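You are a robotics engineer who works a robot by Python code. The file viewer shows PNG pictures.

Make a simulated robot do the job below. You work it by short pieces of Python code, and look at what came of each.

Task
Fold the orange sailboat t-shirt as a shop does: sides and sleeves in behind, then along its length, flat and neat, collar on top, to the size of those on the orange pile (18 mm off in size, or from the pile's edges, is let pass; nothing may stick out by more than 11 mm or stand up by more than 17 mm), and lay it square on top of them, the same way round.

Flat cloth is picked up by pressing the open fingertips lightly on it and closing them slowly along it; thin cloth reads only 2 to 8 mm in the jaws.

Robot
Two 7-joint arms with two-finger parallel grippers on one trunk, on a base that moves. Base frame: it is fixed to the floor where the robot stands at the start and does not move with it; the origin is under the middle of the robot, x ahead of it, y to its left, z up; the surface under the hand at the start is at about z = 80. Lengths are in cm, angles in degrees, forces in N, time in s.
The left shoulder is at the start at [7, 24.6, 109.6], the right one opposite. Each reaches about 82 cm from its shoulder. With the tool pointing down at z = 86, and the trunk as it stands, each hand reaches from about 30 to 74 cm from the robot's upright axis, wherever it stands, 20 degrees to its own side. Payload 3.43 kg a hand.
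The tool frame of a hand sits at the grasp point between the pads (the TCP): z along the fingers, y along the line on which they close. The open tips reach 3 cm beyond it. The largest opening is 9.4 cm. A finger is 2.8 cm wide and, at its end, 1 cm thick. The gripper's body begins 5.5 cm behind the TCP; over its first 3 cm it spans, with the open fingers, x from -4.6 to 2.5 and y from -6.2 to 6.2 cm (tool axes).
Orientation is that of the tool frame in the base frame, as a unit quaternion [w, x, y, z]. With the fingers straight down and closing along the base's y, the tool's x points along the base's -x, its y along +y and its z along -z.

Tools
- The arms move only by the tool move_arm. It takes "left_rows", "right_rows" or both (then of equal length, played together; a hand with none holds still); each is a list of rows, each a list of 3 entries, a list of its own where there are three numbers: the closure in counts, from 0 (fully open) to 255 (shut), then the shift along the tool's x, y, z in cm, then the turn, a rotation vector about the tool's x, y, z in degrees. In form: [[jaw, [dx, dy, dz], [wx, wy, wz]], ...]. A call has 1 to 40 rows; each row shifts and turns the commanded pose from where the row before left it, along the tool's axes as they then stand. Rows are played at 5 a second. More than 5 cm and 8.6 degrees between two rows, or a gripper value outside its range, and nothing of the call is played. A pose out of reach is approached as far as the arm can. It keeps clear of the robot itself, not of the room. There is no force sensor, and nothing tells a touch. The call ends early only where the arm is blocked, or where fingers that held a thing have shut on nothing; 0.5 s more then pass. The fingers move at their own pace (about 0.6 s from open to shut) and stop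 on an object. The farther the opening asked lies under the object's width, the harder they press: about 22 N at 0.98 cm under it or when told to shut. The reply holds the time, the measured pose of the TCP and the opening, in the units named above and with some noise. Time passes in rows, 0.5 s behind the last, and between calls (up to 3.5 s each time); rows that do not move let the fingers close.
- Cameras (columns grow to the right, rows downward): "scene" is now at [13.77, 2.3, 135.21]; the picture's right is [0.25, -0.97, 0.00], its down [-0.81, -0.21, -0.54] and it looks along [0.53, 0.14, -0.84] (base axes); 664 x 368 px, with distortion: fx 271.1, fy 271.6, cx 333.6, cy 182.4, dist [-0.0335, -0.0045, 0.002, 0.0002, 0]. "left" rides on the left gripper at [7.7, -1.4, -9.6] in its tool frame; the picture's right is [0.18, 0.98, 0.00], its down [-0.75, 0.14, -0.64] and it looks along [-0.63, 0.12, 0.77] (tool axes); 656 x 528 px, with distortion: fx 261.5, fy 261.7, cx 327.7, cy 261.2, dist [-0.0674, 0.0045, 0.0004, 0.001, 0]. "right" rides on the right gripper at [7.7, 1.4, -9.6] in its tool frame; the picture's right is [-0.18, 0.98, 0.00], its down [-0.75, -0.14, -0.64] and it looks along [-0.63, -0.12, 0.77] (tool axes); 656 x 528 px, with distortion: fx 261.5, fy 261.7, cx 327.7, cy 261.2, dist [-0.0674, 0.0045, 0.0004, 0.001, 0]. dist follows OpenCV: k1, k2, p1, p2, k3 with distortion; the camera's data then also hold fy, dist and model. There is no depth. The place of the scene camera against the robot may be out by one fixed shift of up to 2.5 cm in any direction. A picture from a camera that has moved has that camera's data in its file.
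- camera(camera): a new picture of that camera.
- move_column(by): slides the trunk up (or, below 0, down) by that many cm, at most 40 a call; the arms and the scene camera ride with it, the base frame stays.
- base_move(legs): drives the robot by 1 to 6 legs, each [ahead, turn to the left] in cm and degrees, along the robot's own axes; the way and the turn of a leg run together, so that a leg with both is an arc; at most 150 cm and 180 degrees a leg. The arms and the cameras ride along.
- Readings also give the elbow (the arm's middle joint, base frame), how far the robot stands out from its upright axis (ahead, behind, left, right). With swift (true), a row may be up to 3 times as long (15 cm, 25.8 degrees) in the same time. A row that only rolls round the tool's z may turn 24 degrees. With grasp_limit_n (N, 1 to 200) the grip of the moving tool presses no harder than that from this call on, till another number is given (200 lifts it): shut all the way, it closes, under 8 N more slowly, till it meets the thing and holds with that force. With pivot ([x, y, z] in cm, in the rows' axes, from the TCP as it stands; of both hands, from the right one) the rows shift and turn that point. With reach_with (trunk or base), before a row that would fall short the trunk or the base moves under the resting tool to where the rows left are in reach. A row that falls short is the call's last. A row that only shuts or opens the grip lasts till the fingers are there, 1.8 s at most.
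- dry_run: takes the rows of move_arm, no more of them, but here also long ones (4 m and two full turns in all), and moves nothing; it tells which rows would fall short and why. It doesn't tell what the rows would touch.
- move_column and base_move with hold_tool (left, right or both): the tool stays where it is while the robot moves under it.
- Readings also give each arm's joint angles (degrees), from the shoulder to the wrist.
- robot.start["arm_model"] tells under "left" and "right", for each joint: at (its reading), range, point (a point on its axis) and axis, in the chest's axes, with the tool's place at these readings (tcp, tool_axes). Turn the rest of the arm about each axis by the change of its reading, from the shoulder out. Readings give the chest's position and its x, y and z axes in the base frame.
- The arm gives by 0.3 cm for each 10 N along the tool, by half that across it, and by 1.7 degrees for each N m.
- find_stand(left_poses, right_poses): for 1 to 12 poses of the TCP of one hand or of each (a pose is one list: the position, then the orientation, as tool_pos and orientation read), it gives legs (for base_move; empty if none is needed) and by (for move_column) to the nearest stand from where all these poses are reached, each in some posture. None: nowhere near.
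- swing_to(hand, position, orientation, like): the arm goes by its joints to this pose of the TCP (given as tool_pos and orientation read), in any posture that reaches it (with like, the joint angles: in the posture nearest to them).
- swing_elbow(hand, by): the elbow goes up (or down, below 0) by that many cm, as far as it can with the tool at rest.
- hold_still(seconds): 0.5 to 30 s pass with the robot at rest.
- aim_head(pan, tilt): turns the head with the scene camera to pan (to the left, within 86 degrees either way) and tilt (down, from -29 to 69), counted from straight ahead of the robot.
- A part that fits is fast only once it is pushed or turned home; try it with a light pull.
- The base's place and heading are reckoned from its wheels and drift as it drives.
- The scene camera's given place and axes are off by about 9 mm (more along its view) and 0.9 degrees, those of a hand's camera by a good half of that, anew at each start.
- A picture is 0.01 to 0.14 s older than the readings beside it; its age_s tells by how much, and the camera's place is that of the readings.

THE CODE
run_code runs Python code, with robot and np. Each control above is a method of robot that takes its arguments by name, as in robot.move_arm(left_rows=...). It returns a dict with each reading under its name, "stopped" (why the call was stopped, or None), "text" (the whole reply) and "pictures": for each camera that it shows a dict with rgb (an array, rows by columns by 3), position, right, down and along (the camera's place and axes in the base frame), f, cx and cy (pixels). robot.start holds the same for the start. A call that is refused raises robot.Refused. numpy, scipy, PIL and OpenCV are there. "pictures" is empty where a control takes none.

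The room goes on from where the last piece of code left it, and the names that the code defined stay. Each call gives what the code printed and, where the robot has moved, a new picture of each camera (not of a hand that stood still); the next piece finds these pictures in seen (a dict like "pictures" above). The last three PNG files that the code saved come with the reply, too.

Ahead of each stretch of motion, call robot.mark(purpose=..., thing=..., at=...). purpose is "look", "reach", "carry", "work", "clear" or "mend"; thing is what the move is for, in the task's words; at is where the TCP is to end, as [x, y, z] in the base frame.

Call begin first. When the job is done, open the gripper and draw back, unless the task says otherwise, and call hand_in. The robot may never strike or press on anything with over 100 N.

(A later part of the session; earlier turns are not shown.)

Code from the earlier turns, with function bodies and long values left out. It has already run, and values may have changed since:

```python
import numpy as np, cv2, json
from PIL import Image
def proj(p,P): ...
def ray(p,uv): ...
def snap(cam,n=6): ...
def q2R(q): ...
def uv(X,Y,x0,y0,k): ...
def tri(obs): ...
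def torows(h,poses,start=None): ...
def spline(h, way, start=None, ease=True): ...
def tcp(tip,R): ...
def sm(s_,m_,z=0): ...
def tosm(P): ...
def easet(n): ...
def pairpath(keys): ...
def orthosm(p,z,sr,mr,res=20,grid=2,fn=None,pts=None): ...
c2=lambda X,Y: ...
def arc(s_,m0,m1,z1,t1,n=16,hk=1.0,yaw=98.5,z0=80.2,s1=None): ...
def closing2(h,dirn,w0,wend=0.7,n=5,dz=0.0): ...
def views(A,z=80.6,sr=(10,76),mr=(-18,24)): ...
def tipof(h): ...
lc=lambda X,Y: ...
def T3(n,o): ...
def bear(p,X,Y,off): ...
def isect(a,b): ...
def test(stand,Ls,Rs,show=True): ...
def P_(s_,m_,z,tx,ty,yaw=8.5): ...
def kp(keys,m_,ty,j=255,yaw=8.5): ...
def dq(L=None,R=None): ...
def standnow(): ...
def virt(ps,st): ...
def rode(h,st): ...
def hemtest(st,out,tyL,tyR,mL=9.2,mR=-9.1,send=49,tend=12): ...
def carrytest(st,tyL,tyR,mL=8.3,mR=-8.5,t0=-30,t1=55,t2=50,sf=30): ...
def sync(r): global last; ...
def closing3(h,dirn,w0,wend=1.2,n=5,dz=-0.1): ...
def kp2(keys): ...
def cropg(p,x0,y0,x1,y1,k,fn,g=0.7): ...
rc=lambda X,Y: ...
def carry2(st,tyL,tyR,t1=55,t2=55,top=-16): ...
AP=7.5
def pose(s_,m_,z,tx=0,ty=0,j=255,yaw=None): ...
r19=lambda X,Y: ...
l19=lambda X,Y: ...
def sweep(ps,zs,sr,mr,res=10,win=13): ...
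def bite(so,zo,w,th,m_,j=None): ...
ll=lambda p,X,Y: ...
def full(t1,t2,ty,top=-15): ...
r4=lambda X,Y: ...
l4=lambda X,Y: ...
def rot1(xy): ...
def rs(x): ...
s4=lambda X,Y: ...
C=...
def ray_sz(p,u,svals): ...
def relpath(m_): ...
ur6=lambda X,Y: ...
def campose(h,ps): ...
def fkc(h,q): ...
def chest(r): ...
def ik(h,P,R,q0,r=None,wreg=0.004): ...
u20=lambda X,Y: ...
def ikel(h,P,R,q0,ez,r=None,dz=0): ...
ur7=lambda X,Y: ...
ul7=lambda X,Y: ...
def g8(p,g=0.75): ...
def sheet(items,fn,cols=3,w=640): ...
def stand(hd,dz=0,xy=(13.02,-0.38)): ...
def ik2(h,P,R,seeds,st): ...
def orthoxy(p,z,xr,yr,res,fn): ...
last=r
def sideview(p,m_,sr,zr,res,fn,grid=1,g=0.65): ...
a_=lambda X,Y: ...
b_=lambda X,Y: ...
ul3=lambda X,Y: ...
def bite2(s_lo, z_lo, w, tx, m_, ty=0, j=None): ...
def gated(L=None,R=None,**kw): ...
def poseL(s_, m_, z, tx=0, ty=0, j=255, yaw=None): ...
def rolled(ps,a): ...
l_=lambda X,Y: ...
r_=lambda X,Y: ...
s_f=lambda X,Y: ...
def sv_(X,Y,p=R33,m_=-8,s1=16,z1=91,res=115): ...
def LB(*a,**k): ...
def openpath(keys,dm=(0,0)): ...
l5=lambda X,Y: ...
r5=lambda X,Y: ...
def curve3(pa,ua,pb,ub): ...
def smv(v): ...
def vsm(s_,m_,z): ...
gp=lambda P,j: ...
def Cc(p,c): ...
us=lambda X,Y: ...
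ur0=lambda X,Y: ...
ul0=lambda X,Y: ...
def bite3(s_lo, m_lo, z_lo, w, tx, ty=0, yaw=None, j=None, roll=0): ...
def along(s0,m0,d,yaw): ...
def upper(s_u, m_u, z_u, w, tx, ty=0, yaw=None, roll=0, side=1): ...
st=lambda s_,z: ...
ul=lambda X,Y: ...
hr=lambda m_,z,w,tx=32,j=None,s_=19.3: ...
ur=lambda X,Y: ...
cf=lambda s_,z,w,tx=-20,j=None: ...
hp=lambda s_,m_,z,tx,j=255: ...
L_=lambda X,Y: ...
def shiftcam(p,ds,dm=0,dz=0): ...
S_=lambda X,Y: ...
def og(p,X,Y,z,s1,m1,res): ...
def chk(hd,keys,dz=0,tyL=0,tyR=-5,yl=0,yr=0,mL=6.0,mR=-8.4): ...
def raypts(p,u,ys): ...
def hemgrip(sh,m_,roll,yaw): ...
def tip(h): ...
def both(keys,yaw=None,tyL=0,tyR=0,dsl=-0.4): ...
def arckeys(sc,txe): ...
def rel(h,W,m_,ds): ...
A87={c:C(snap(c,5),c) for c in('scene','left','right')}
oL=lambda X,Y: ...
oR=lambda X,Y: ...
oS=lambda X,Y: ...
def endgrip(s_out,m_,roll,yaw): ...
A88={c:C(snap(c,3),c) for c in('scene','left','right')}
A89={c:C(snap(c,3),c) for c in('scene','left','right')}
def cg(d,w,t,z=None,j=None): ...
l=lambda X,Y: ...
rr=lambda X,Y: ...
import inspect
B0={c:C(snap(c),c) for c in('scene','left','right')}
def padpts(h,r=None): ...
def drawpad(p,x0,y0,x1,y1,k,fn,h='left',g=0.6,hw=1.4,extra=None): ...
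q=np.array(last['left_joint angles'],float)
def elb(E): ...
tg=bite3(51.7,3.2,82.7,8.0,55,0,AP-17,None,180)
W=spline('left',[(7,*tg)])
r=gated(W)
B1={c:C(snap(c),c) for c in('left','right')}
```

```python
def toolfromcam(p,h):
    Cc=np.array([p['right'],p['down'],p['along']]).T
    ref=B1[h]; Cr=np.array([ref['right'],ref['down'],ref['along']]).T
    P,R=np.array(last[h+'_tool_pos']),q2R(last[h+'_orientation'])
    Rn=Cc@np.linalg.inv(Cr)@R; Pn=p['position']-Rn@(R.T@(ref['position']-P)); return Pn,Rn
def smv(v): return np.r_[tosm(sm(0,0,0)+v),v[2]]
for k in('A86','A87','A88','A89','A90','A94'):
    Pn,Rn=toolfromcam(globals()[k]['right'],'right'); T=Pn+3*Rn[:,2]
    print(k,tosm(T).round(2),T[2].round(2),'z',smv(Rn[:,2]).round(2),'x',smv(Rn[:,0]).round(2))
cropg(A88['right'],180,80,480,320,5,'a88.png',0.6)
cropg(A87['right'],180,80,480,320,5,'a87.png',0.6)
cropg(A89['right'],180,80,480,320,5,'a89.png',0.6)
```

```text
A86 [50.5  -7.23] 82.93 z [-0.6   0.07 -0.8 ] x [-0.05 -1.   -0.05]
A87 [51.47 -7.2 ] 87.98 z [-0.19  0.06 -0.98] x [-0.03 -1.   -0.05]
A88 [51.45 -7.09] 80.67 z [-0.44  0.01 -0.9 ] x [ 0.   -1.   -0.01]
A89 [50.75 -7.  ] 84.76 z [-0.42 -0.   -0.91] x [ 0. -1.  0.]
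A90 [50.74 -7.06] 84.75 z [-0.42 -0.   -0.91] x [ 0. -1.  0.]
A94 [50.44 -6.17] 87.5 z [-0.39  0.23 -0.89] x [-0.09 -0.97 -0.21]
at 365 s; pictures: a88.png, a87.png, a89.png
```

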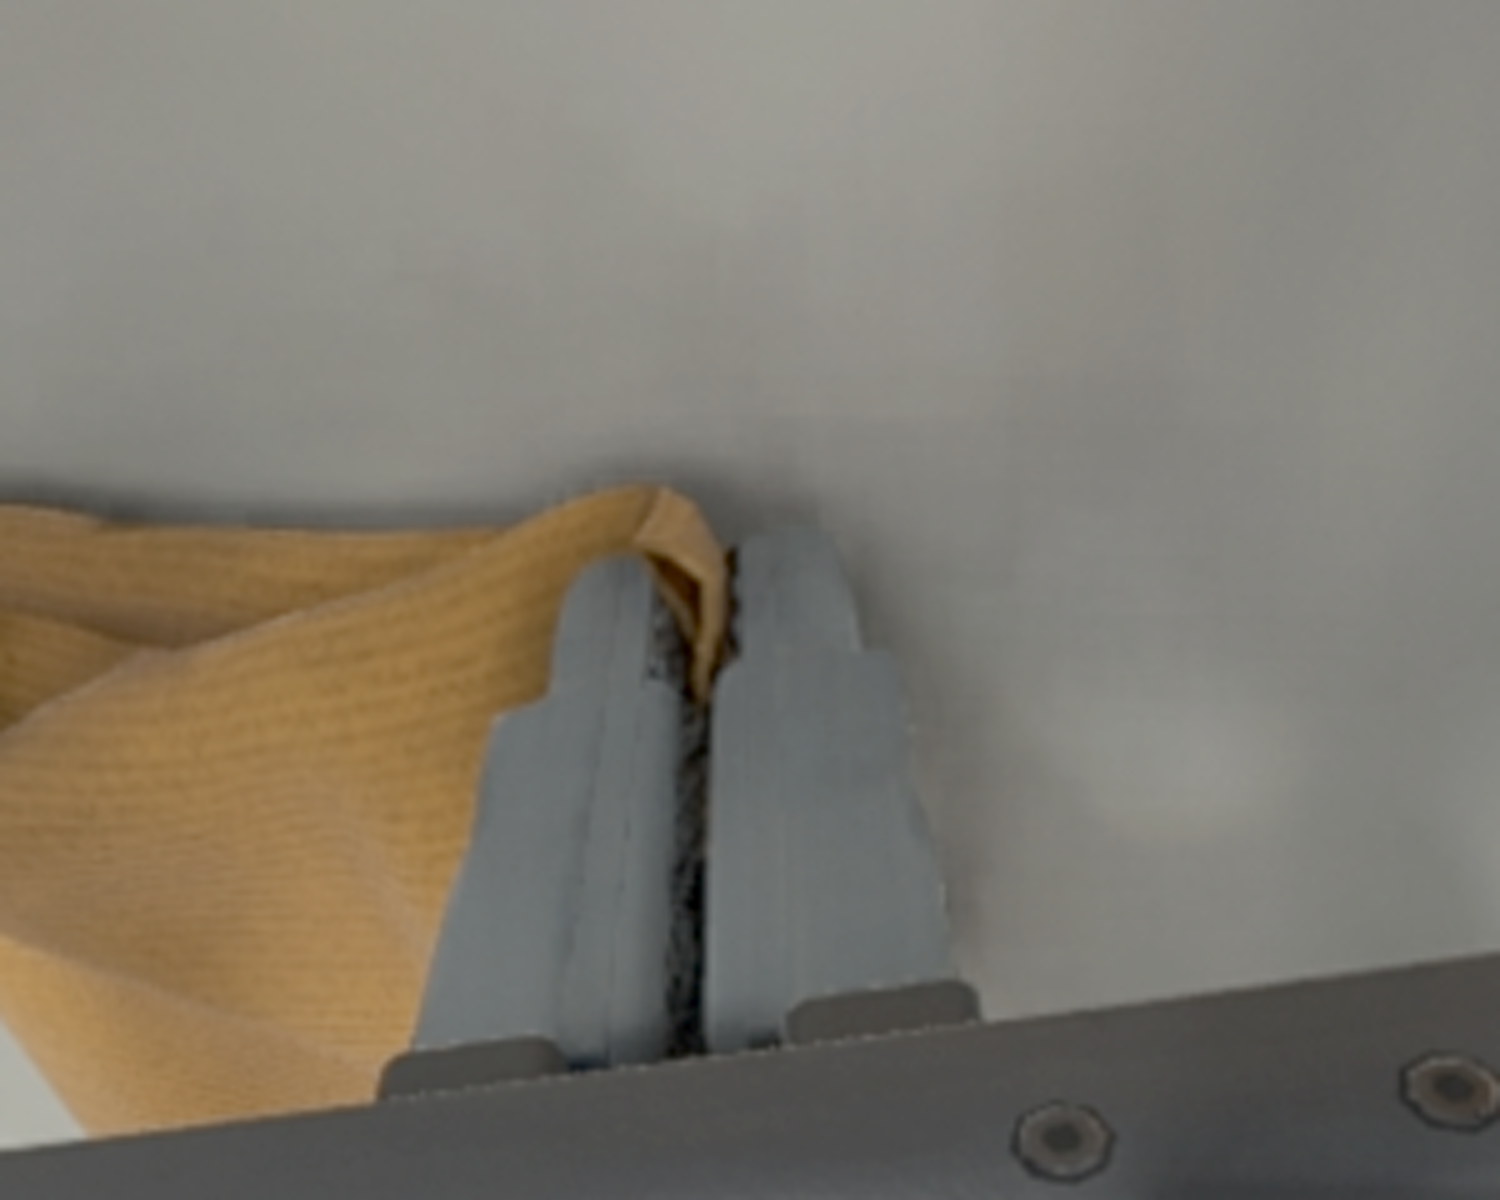

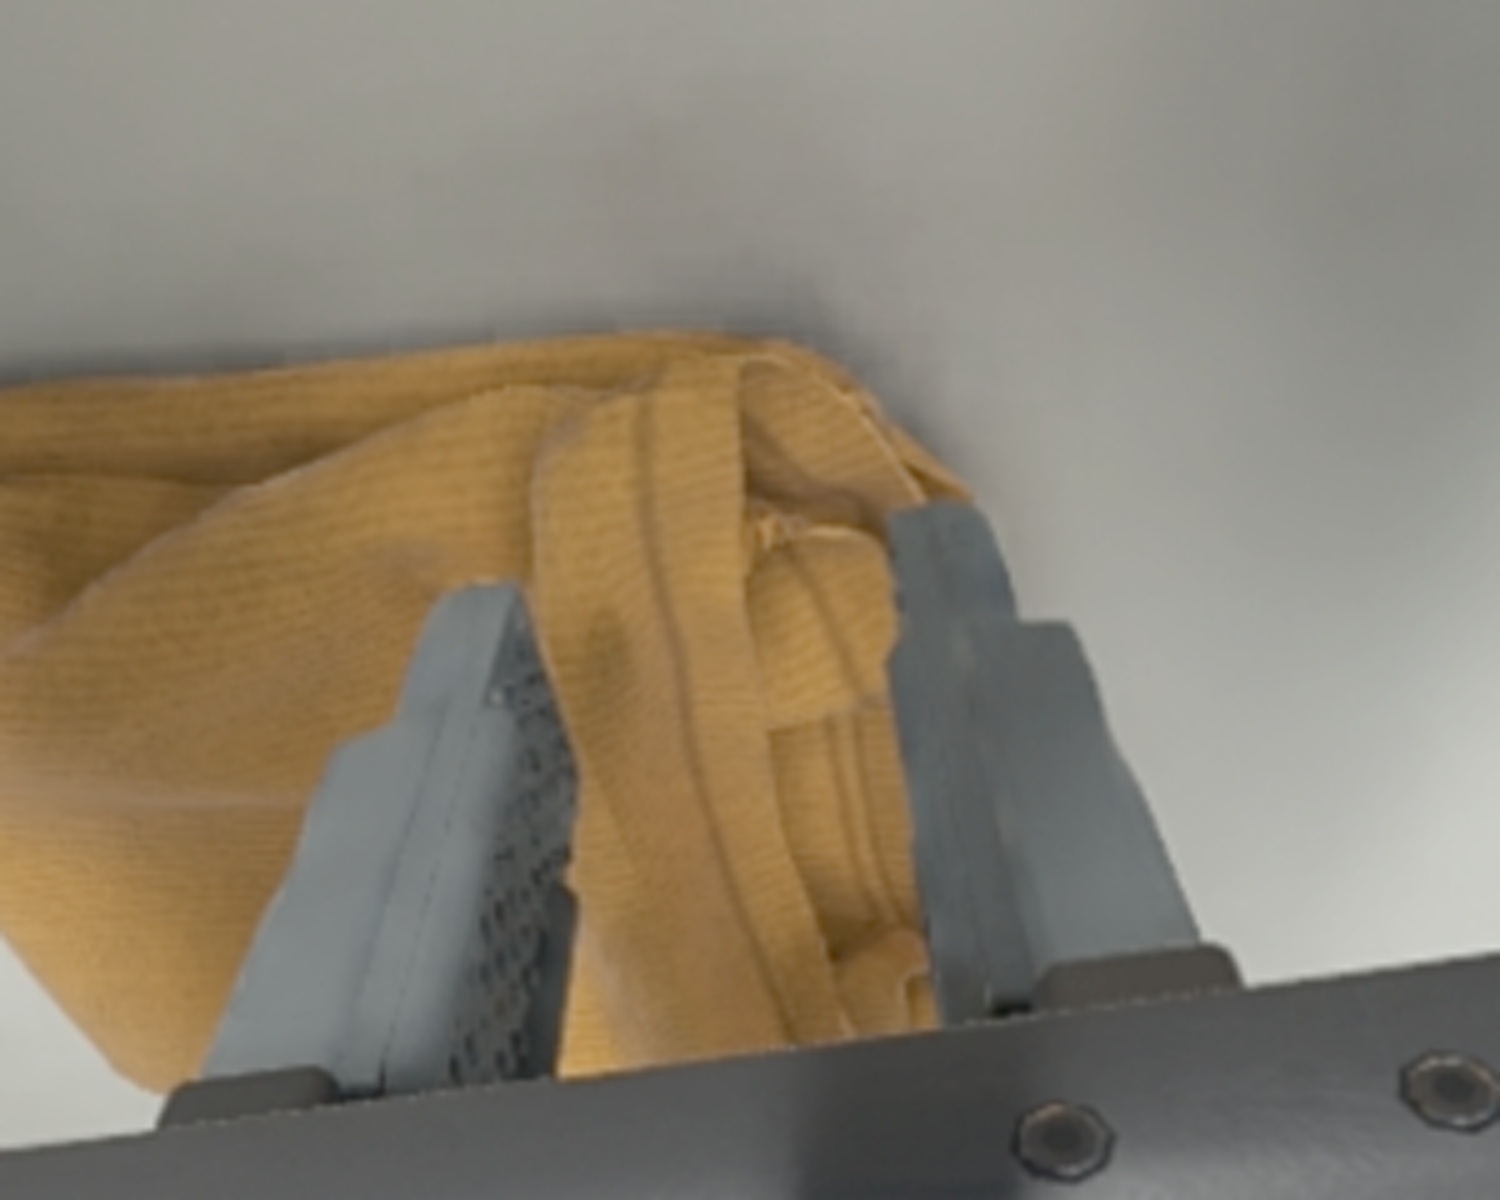

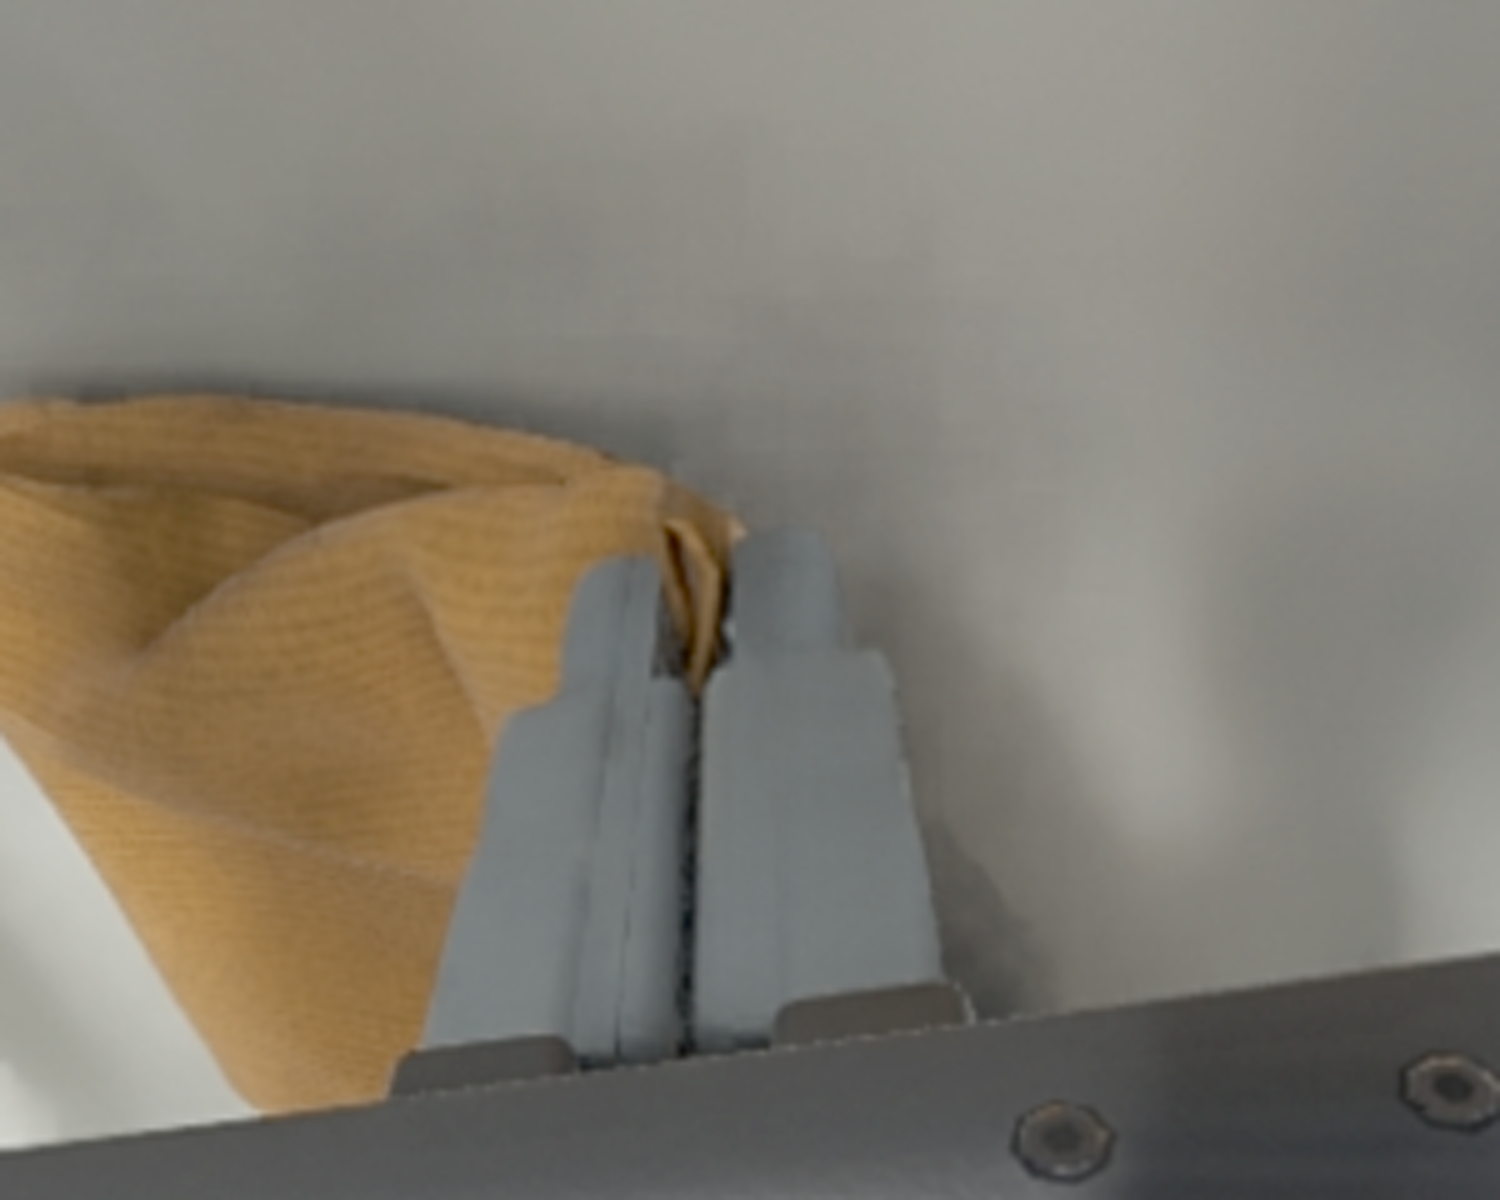

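```python
tg=bite3(52.2,5.7,83.2,8.0,55,0,AP-12,None,180)
q1,e,pts=ik('left',tg[0],tg[1],np.array(last['left_joint angles'],float)); print(pts[3].round(1),elb(pts[3]))
robot.mark(purpose='mend',thing='orange sailboat t-shirt (open end, levelling)',at=[float(v) for v in tg[0]])
WL=spline('left',[(8,*tg)]); WR=spline('right',[(8,*pose(50.6,-7.0,85.0,24,-3,255,AP))])
r=gated(WL,WR)
print(r['left_elbow'],elb(r['left_elbow']))
B2={c:C(snap(c),c) for c in('left','right')}
drawpad(B2['left'],140,60,460,330,5,'l.png')
drawpad(B2['right'],200,100,480,300,6,'r.png',g=0.5)
```

```text
[ 38.6  46.3 102.7] 12.9
every row is in reach {'left': (np.float64(0.41), np.float64(0.79)), 'right': (np.float64(0.4), np.float64(1.57))}
t 367.1 stopped None chest [13.02, -0.35, 109.57]
left [62.09  8.29 88.1 ] off [ 0.1   0.01 -0.1 ] [-0.2  0.2 -0.1] w 7.98 q [64.0, 59.7, 104.0, 104.3, -38.5, -61.8, -140.2] elbow [38.7, 46.3, 102.7]
right [49.34  6.11 87.61] off [ 0.06  0.05 -0.13] [-0.  -0.1  0.1] w 0.59 q [95.0, -9.9, 79.1, 89.0, -43.6, -127.9, 131.8] elbow [46.8, -19.3, 111.4]
[38.7, 46.3, 102.7] 13.0
at 367 s; pictures: scene, right, left, l.png, r.png
```

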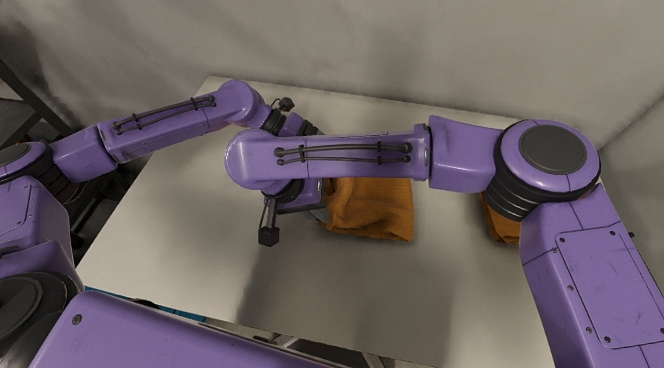

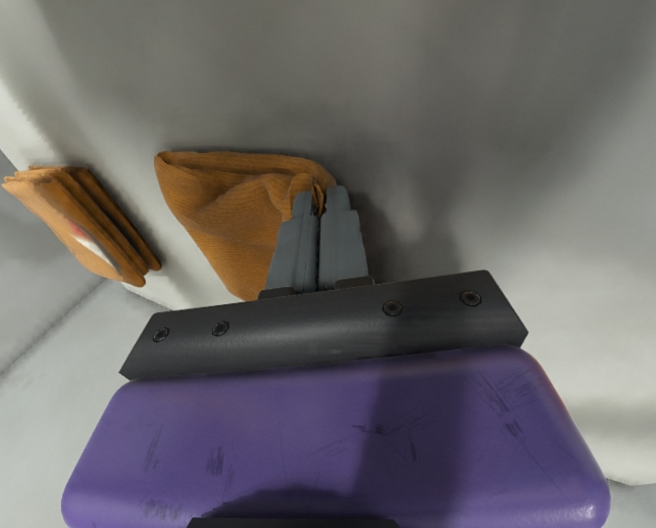

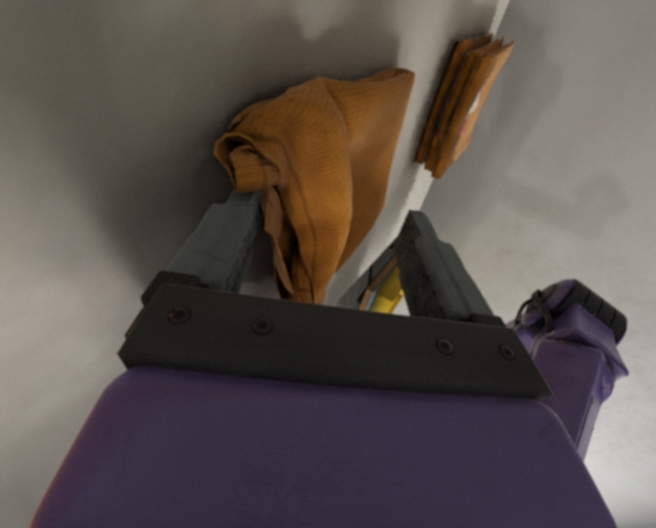

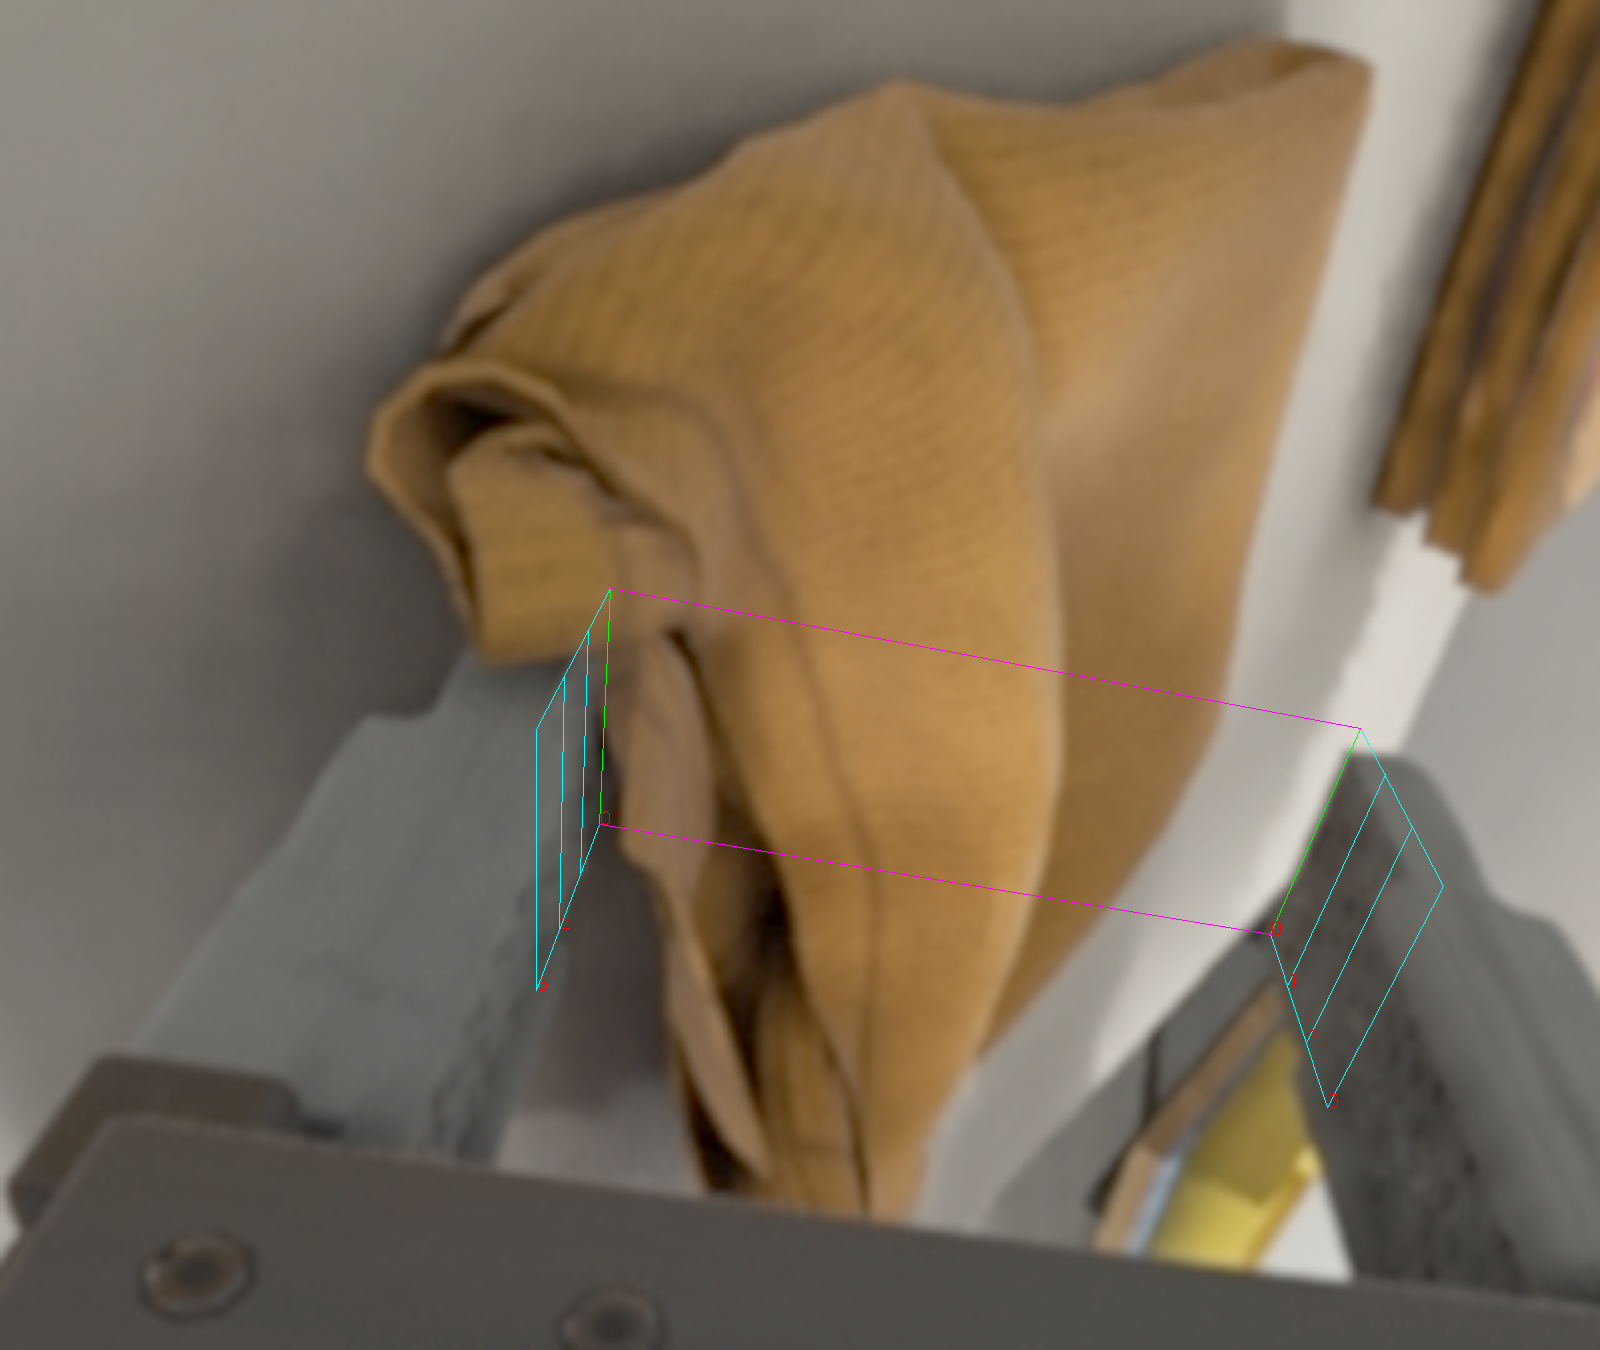

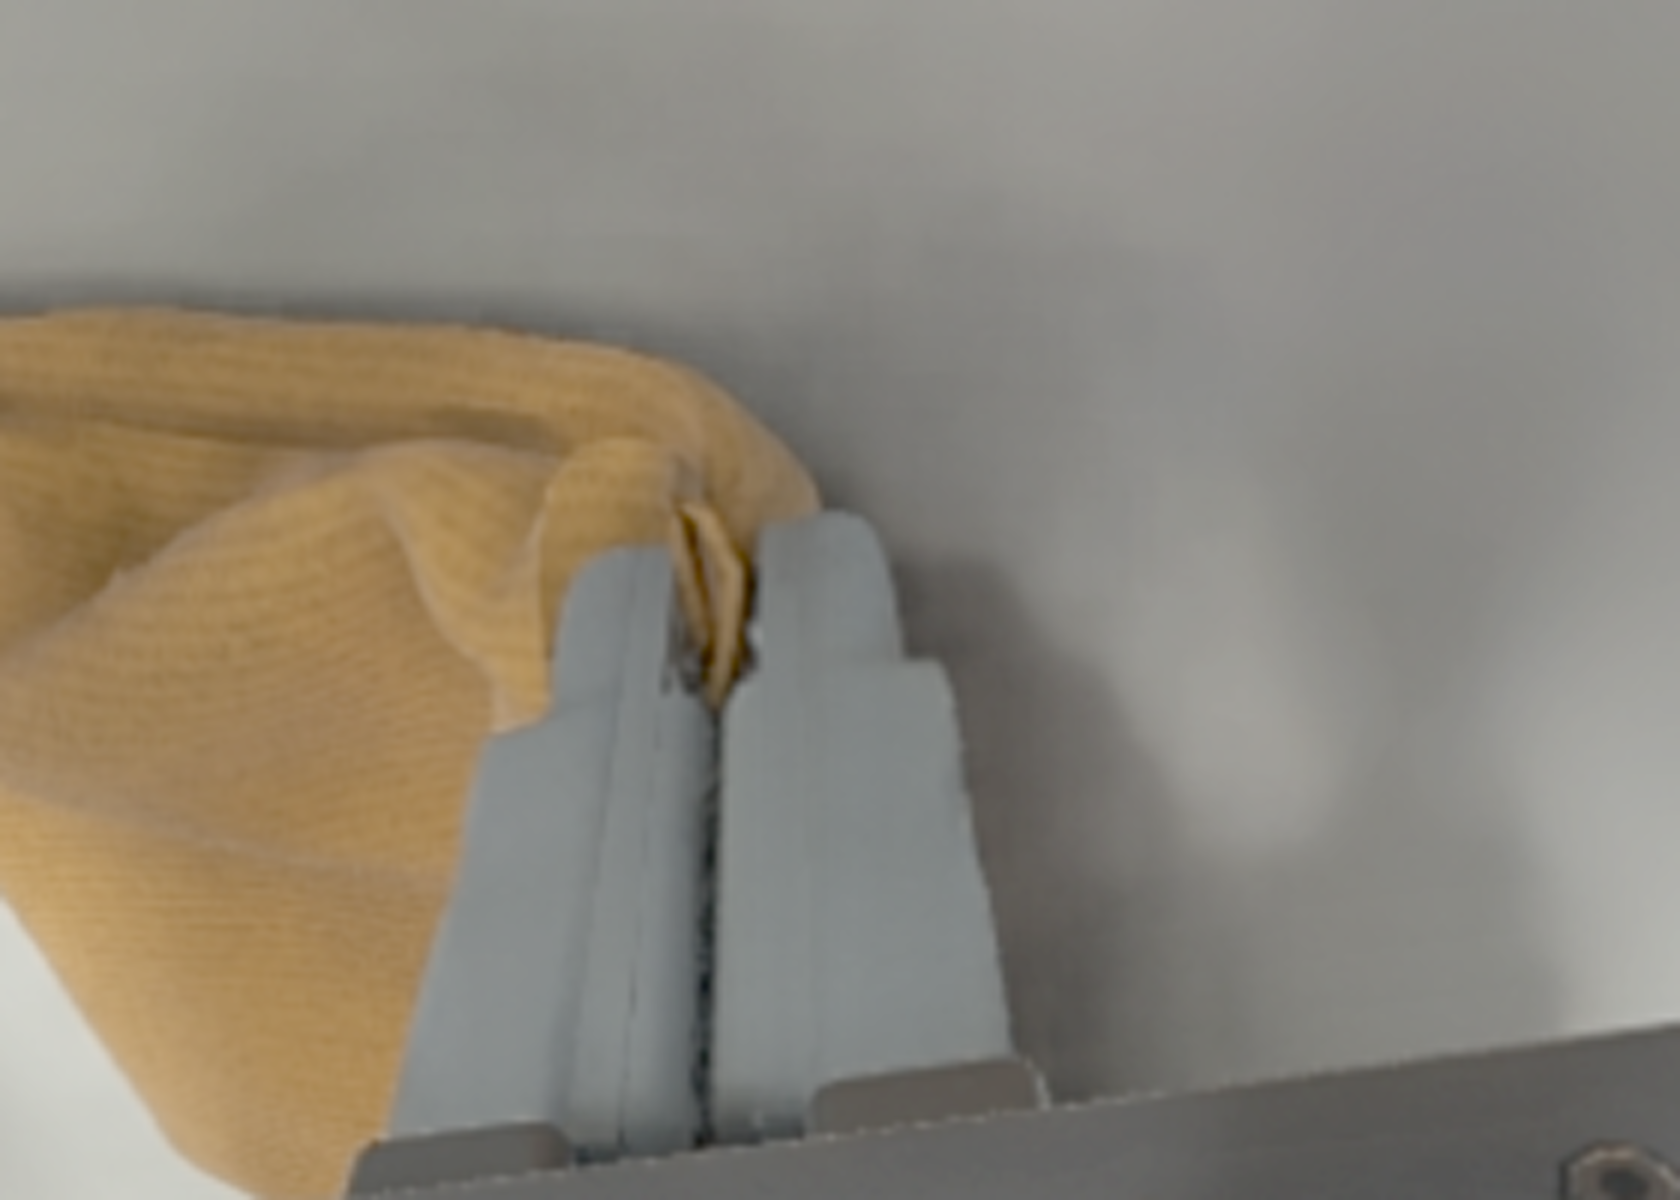

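```python
p=B2['left']; P=np.array(last['left_tool_pos']); R=q2R(last['left_orientation'])
def tf(X):
    v=R.T@(X-P); return np.array([v[0],4+ -v[1]*np.sign(-R[2,1]) if False else 4+v[1]*np.sign(R[2,1]),3-v[2]])   # x (to +m), height over lower pad, depth
def onray(p,u,s_):
    d=ray(p,u)[0]; o=p['position']; so=tosm(o)[0]; ds=tosm(o+d)[0]-so; return o+d*(s_-so)/ds
for n,(X,Y) in dict(tip=(630,858),rib=(608,710),hem1=(700,630),hem2=(740,740),hem3=(780,860),hem4=(860,1130),flapc=(485,660),fold=(372,450),top=(470,370)).items():
    u=uv(X,Y,140,60,5); print(n,' | '.join(f"s{s_}: m{tosm(Xp)[1]:.1f} z{Xp[2]:.1f} t{tf(Xp).round(1)}" for s_ in(51,52,53,54) for Xp in[onray(p,u,s_)]))
cropg(p,200,120,330,310,9,'l.png',0.5)
```

```text
tip s51: m2.0 z81.8 t[-3.4  0.  -2.4] | s52: m3.5 z83.0 t[-2.2  0.3 -0.6] | s53: m4.9 z84.2 t[-1.   0.5  1.1] | s54: m6.4 z85.4 t[0.2 0.8 2.9]
rib s51: m4.5 z81.7 t[-1.  -0.3 -2. ] | s52: m5.6 z83.0 t[-0.1  0.  -0.2] | s53: m6.8 z84.2 t[0.8 0.3 1.5] | s54: m8.0 z85.4 t[1.8 0.6 3.2]
hem1 s51: m6.4 z83.4 t[ 0.8  0.9 -0.7] | s52: m7.3 z84.5 t[1.5 1.  0.9] | s53: m8.3 z85.5 t[2.3 1.2 2.4] | s54: m9.2 z86.5 t[3.  1.4 4. ]
hem2 s51: m5.2 z84.0 t[-0.4  1.4 -0.6] | s52: m6.2 z84.9 t[0.5 1.5 1. ] | s53: m7.3 z85.9 t[1.3 1.6 2.5] | s54: m8.4 z86.8 t[2.2 1.7 4. ]
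hem3 s51: m3.6 z84.5 t[-1.8  2.1 -0.5] | s52: m4.9 z85.4 t[-0.8  2.1  1. ] | s53: m6.2 z86.3 t[0.2 2.1 2.6] | s54: m7.4 z87.2 t[1.2 2.2 4.1]
hem4 s51: m-0.7 z85.9 t[-6.1  3.7 -0.5] | s52: m1.0 z86.6 t[-4.6  3.5  1. ] | s53: m2.8 z87.4 t[-3.1  3.4  2.6] | s54: m4.6 z88.1 t[-1.6  3.2  4.1]
flapc s51: m4.1 z79.4 t[-1.4 -2.2 -3.4] | s52: m5.3 z80.9 t[-0.4 -1.7 -1.5] | s53: m6.5 z82.4 t[ 0.6 -1.1  0.4] | s54: m7.8 z83.9 t[ 1.6 -0.6  2.2]
fold s51: m6.5 z78.0 t[ 1.  -3.7 -3.8] | s52: m7.5 z79.6 t[ 1.7 -3.  -1.8] | s53: m8.4 z81.3 t[ 2.4 -2.3  0.1] | s54: m9.3 z82.9 t[ 3.1 -1.6  2. ]
top s51: m8.2 z80.2 t[ 2.6 -2.  -2.2] | s52: m8.9 z81.6 t[ 3.1 -1.5 -0.4] | s53: m9.7 z83.0 t[ 3.6 -1.   1.3] | s54: m10.4 z84.4 t[ 4.1 -0.5  3. ]
at 367 s; pictures: l.png
```

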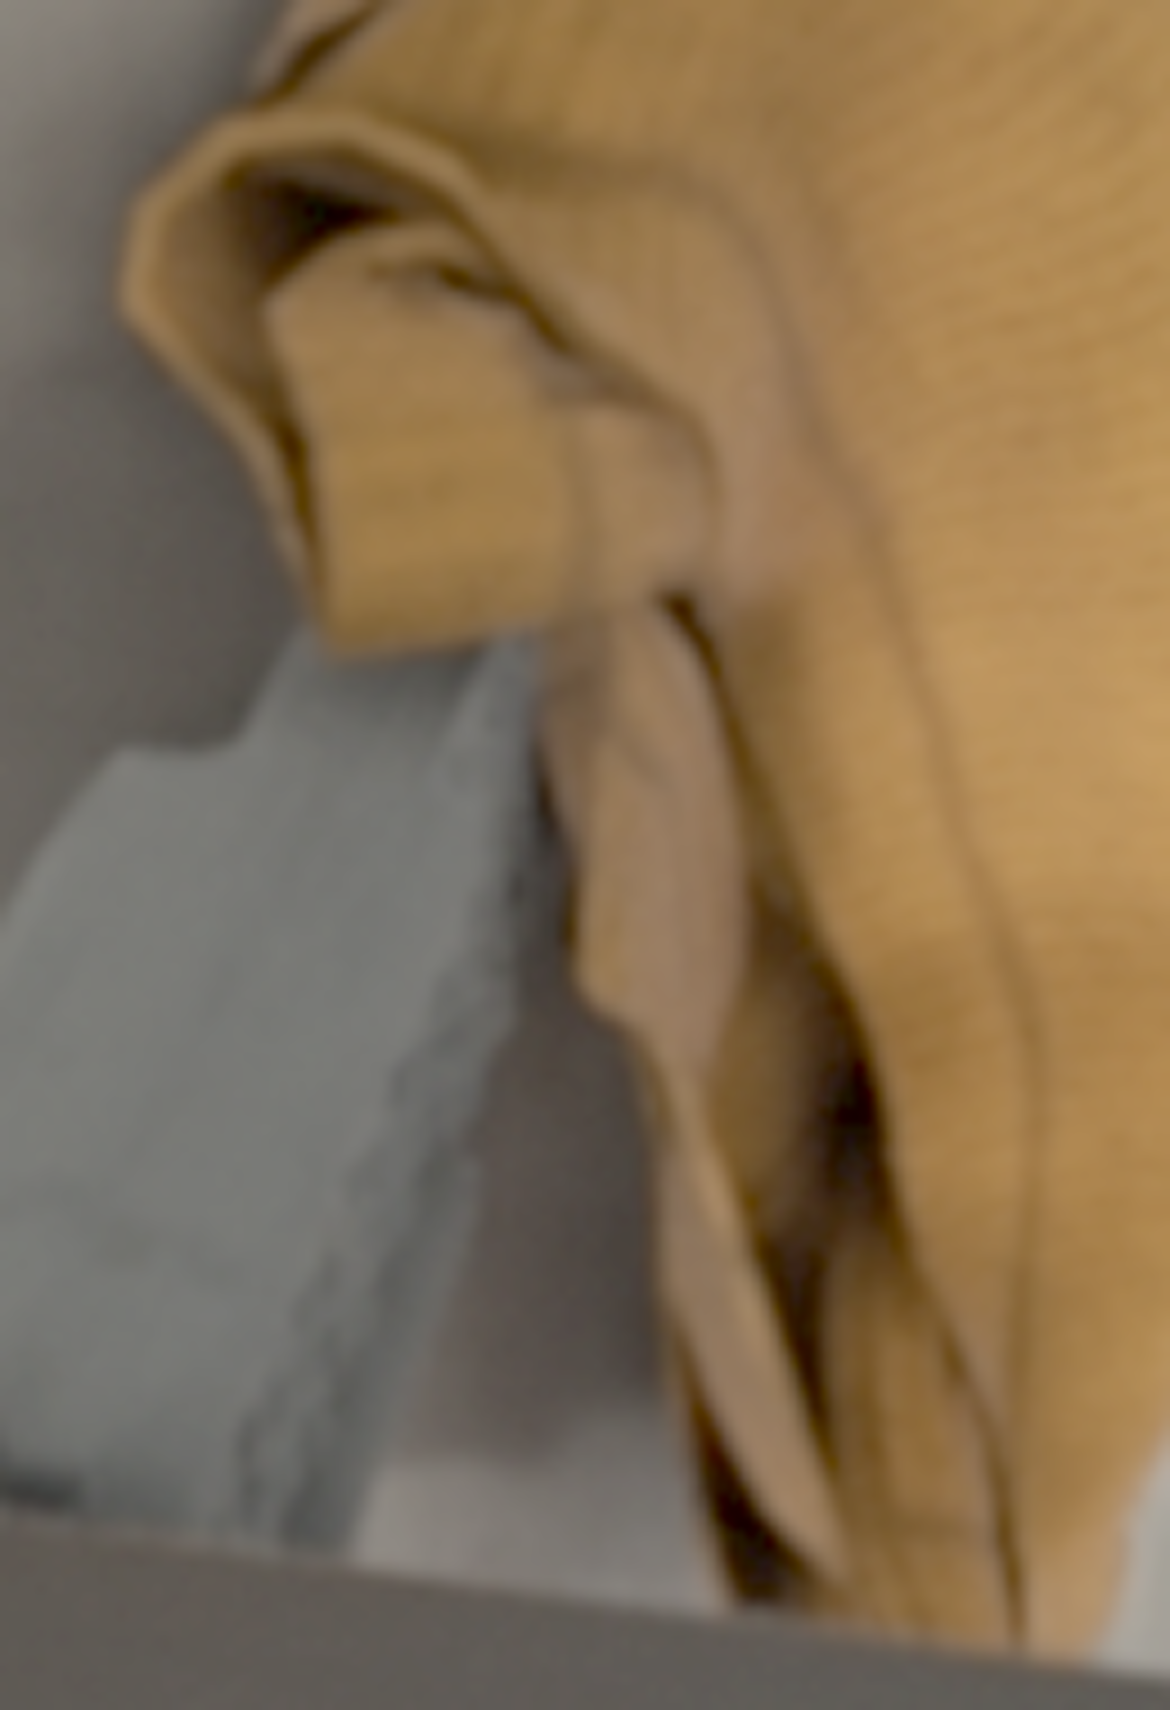

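```python
tg=bite3(50.2,5.4,82.5,6.0,61,0,AP-12,None,180)
q1,e,pts=ik('left',tg[0],tg[1],np.array(last['left_joint angles'],float)); print(pts[3].round(1),elb(pts[3]))
robot.mark(purpose='reach',thing='orange sailboat t-shirt (far shoulder and hem together)',at=[float(v) for v in tg[0]])
WL=spline('left',[(6,*tg)])
r=gated(WL)
print(r['left_elbow'],elb(r['left_elbow']))
B3={c:C(snap(c),c) for c in('left','right')}
drawpad(B3['left'],160,60,440,330,5,'l.png',g=0.55)
```

```text
[ 38.5  45.8 101. ] 13.3
every row is in reach {'left': (np.float64(0.44), np.float64(1.38))}
t 368.7 stopped None chest [13.02, -0.35, 109.57]
left [62.11  7.27 86.51] off [ 0.08  0.01 -0.07] [-0.2  0.2 -0.1] w 6.13 q [58.8, 58.0, 105.6, 101.6, -33.8, -58.7, -148.9] elbow [38.6, 45.8, 101.1]
right [49.35  6.1  87.62] off [ 0.07  0.04 -0.12] [-0.  -0.1  0.1] w 0.59 q [95.0, -9.9, 79.1, 89.1, -43.6, -127.9, 131.8] elbow [46.8, -19.3, 111.5]
[38.6, 45.8, 101.1] 13.4
at 369 s; pictures: scene, left, l.png
```

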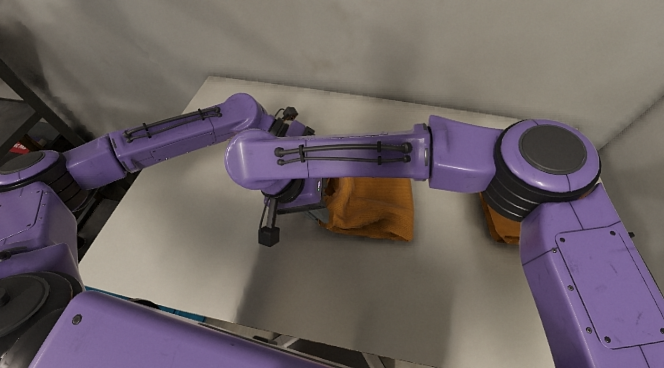

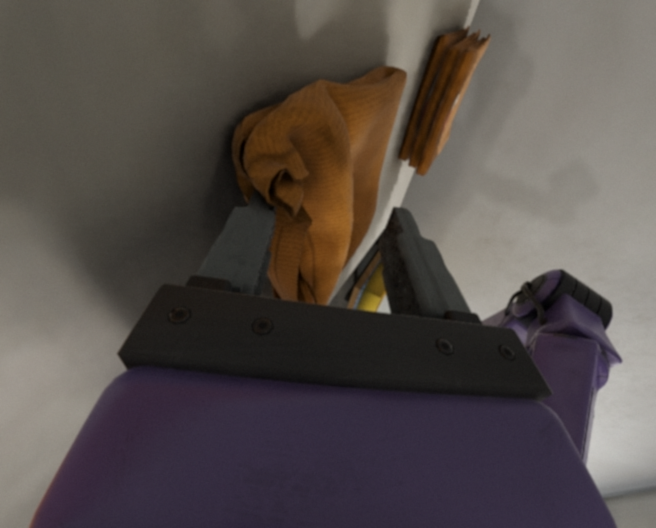

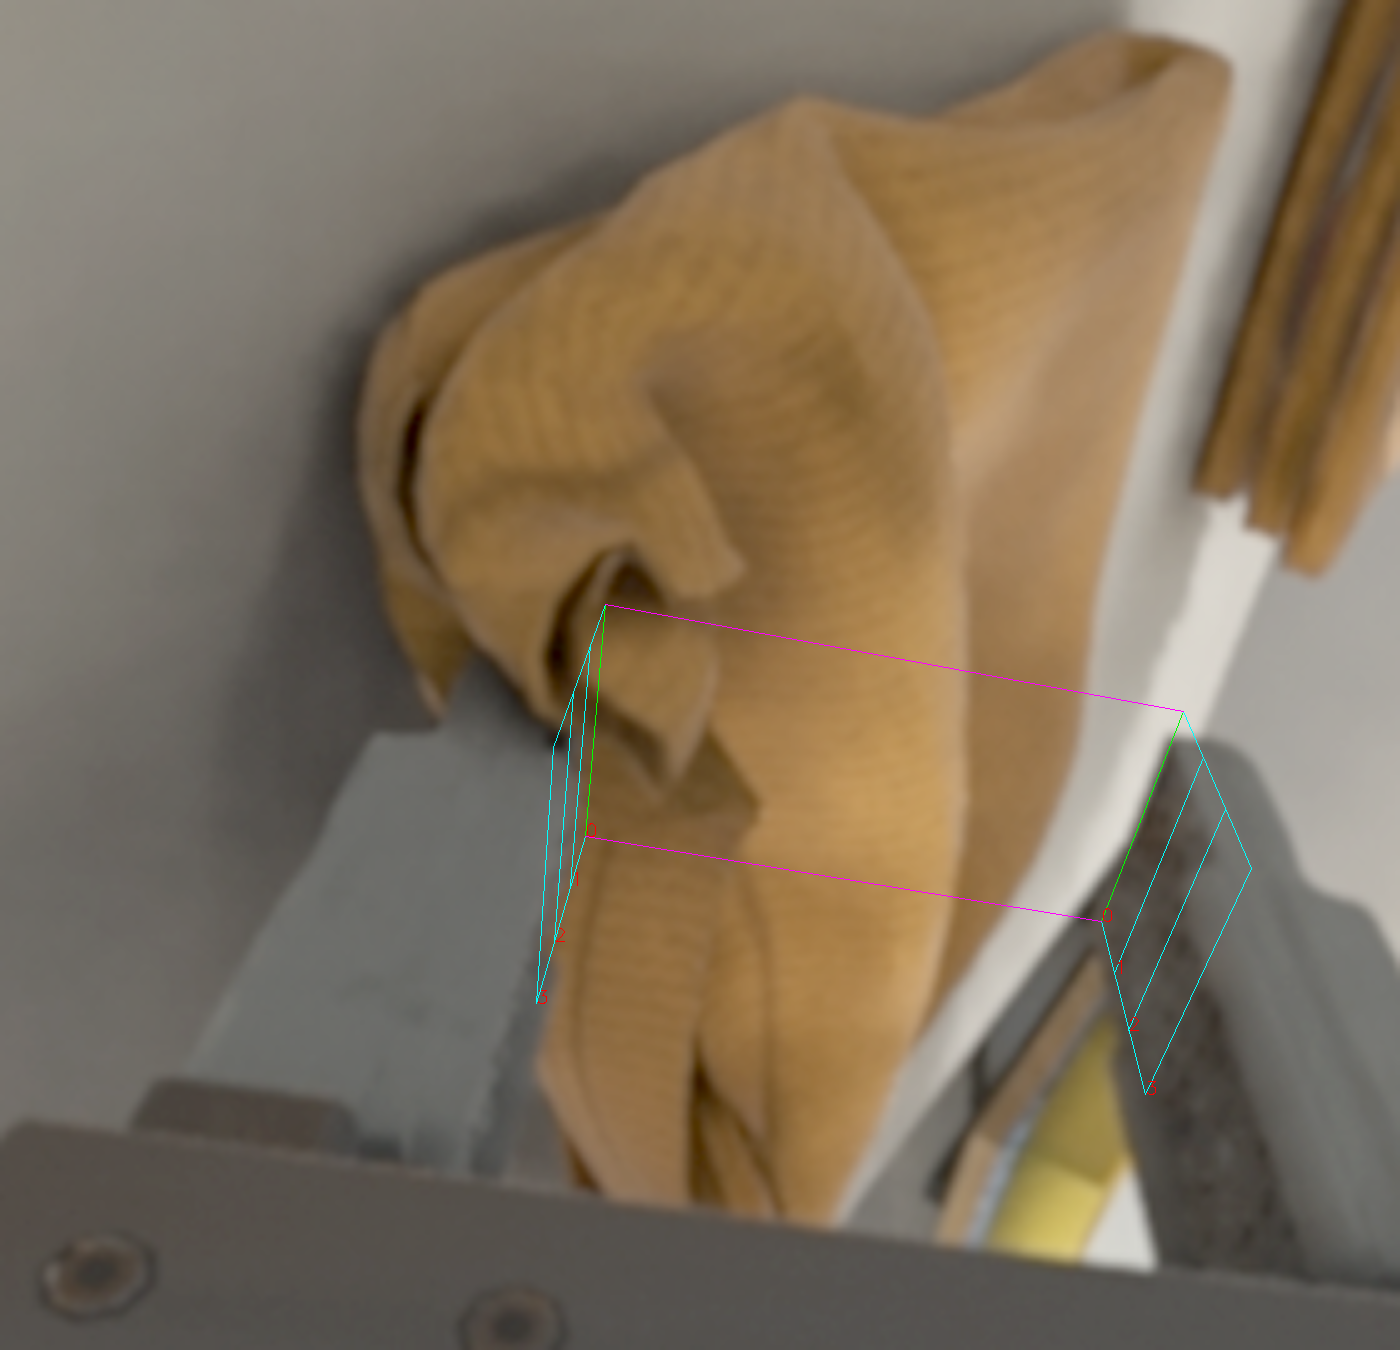

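```python
cropg(B3['left'],215,120,345,310,9,'l.png',0.5)
cropg(B3['right'],200,100,480,300,6,'r.png',0.5)
```

```text
at 369 s; pictures: l.png, r.png
```

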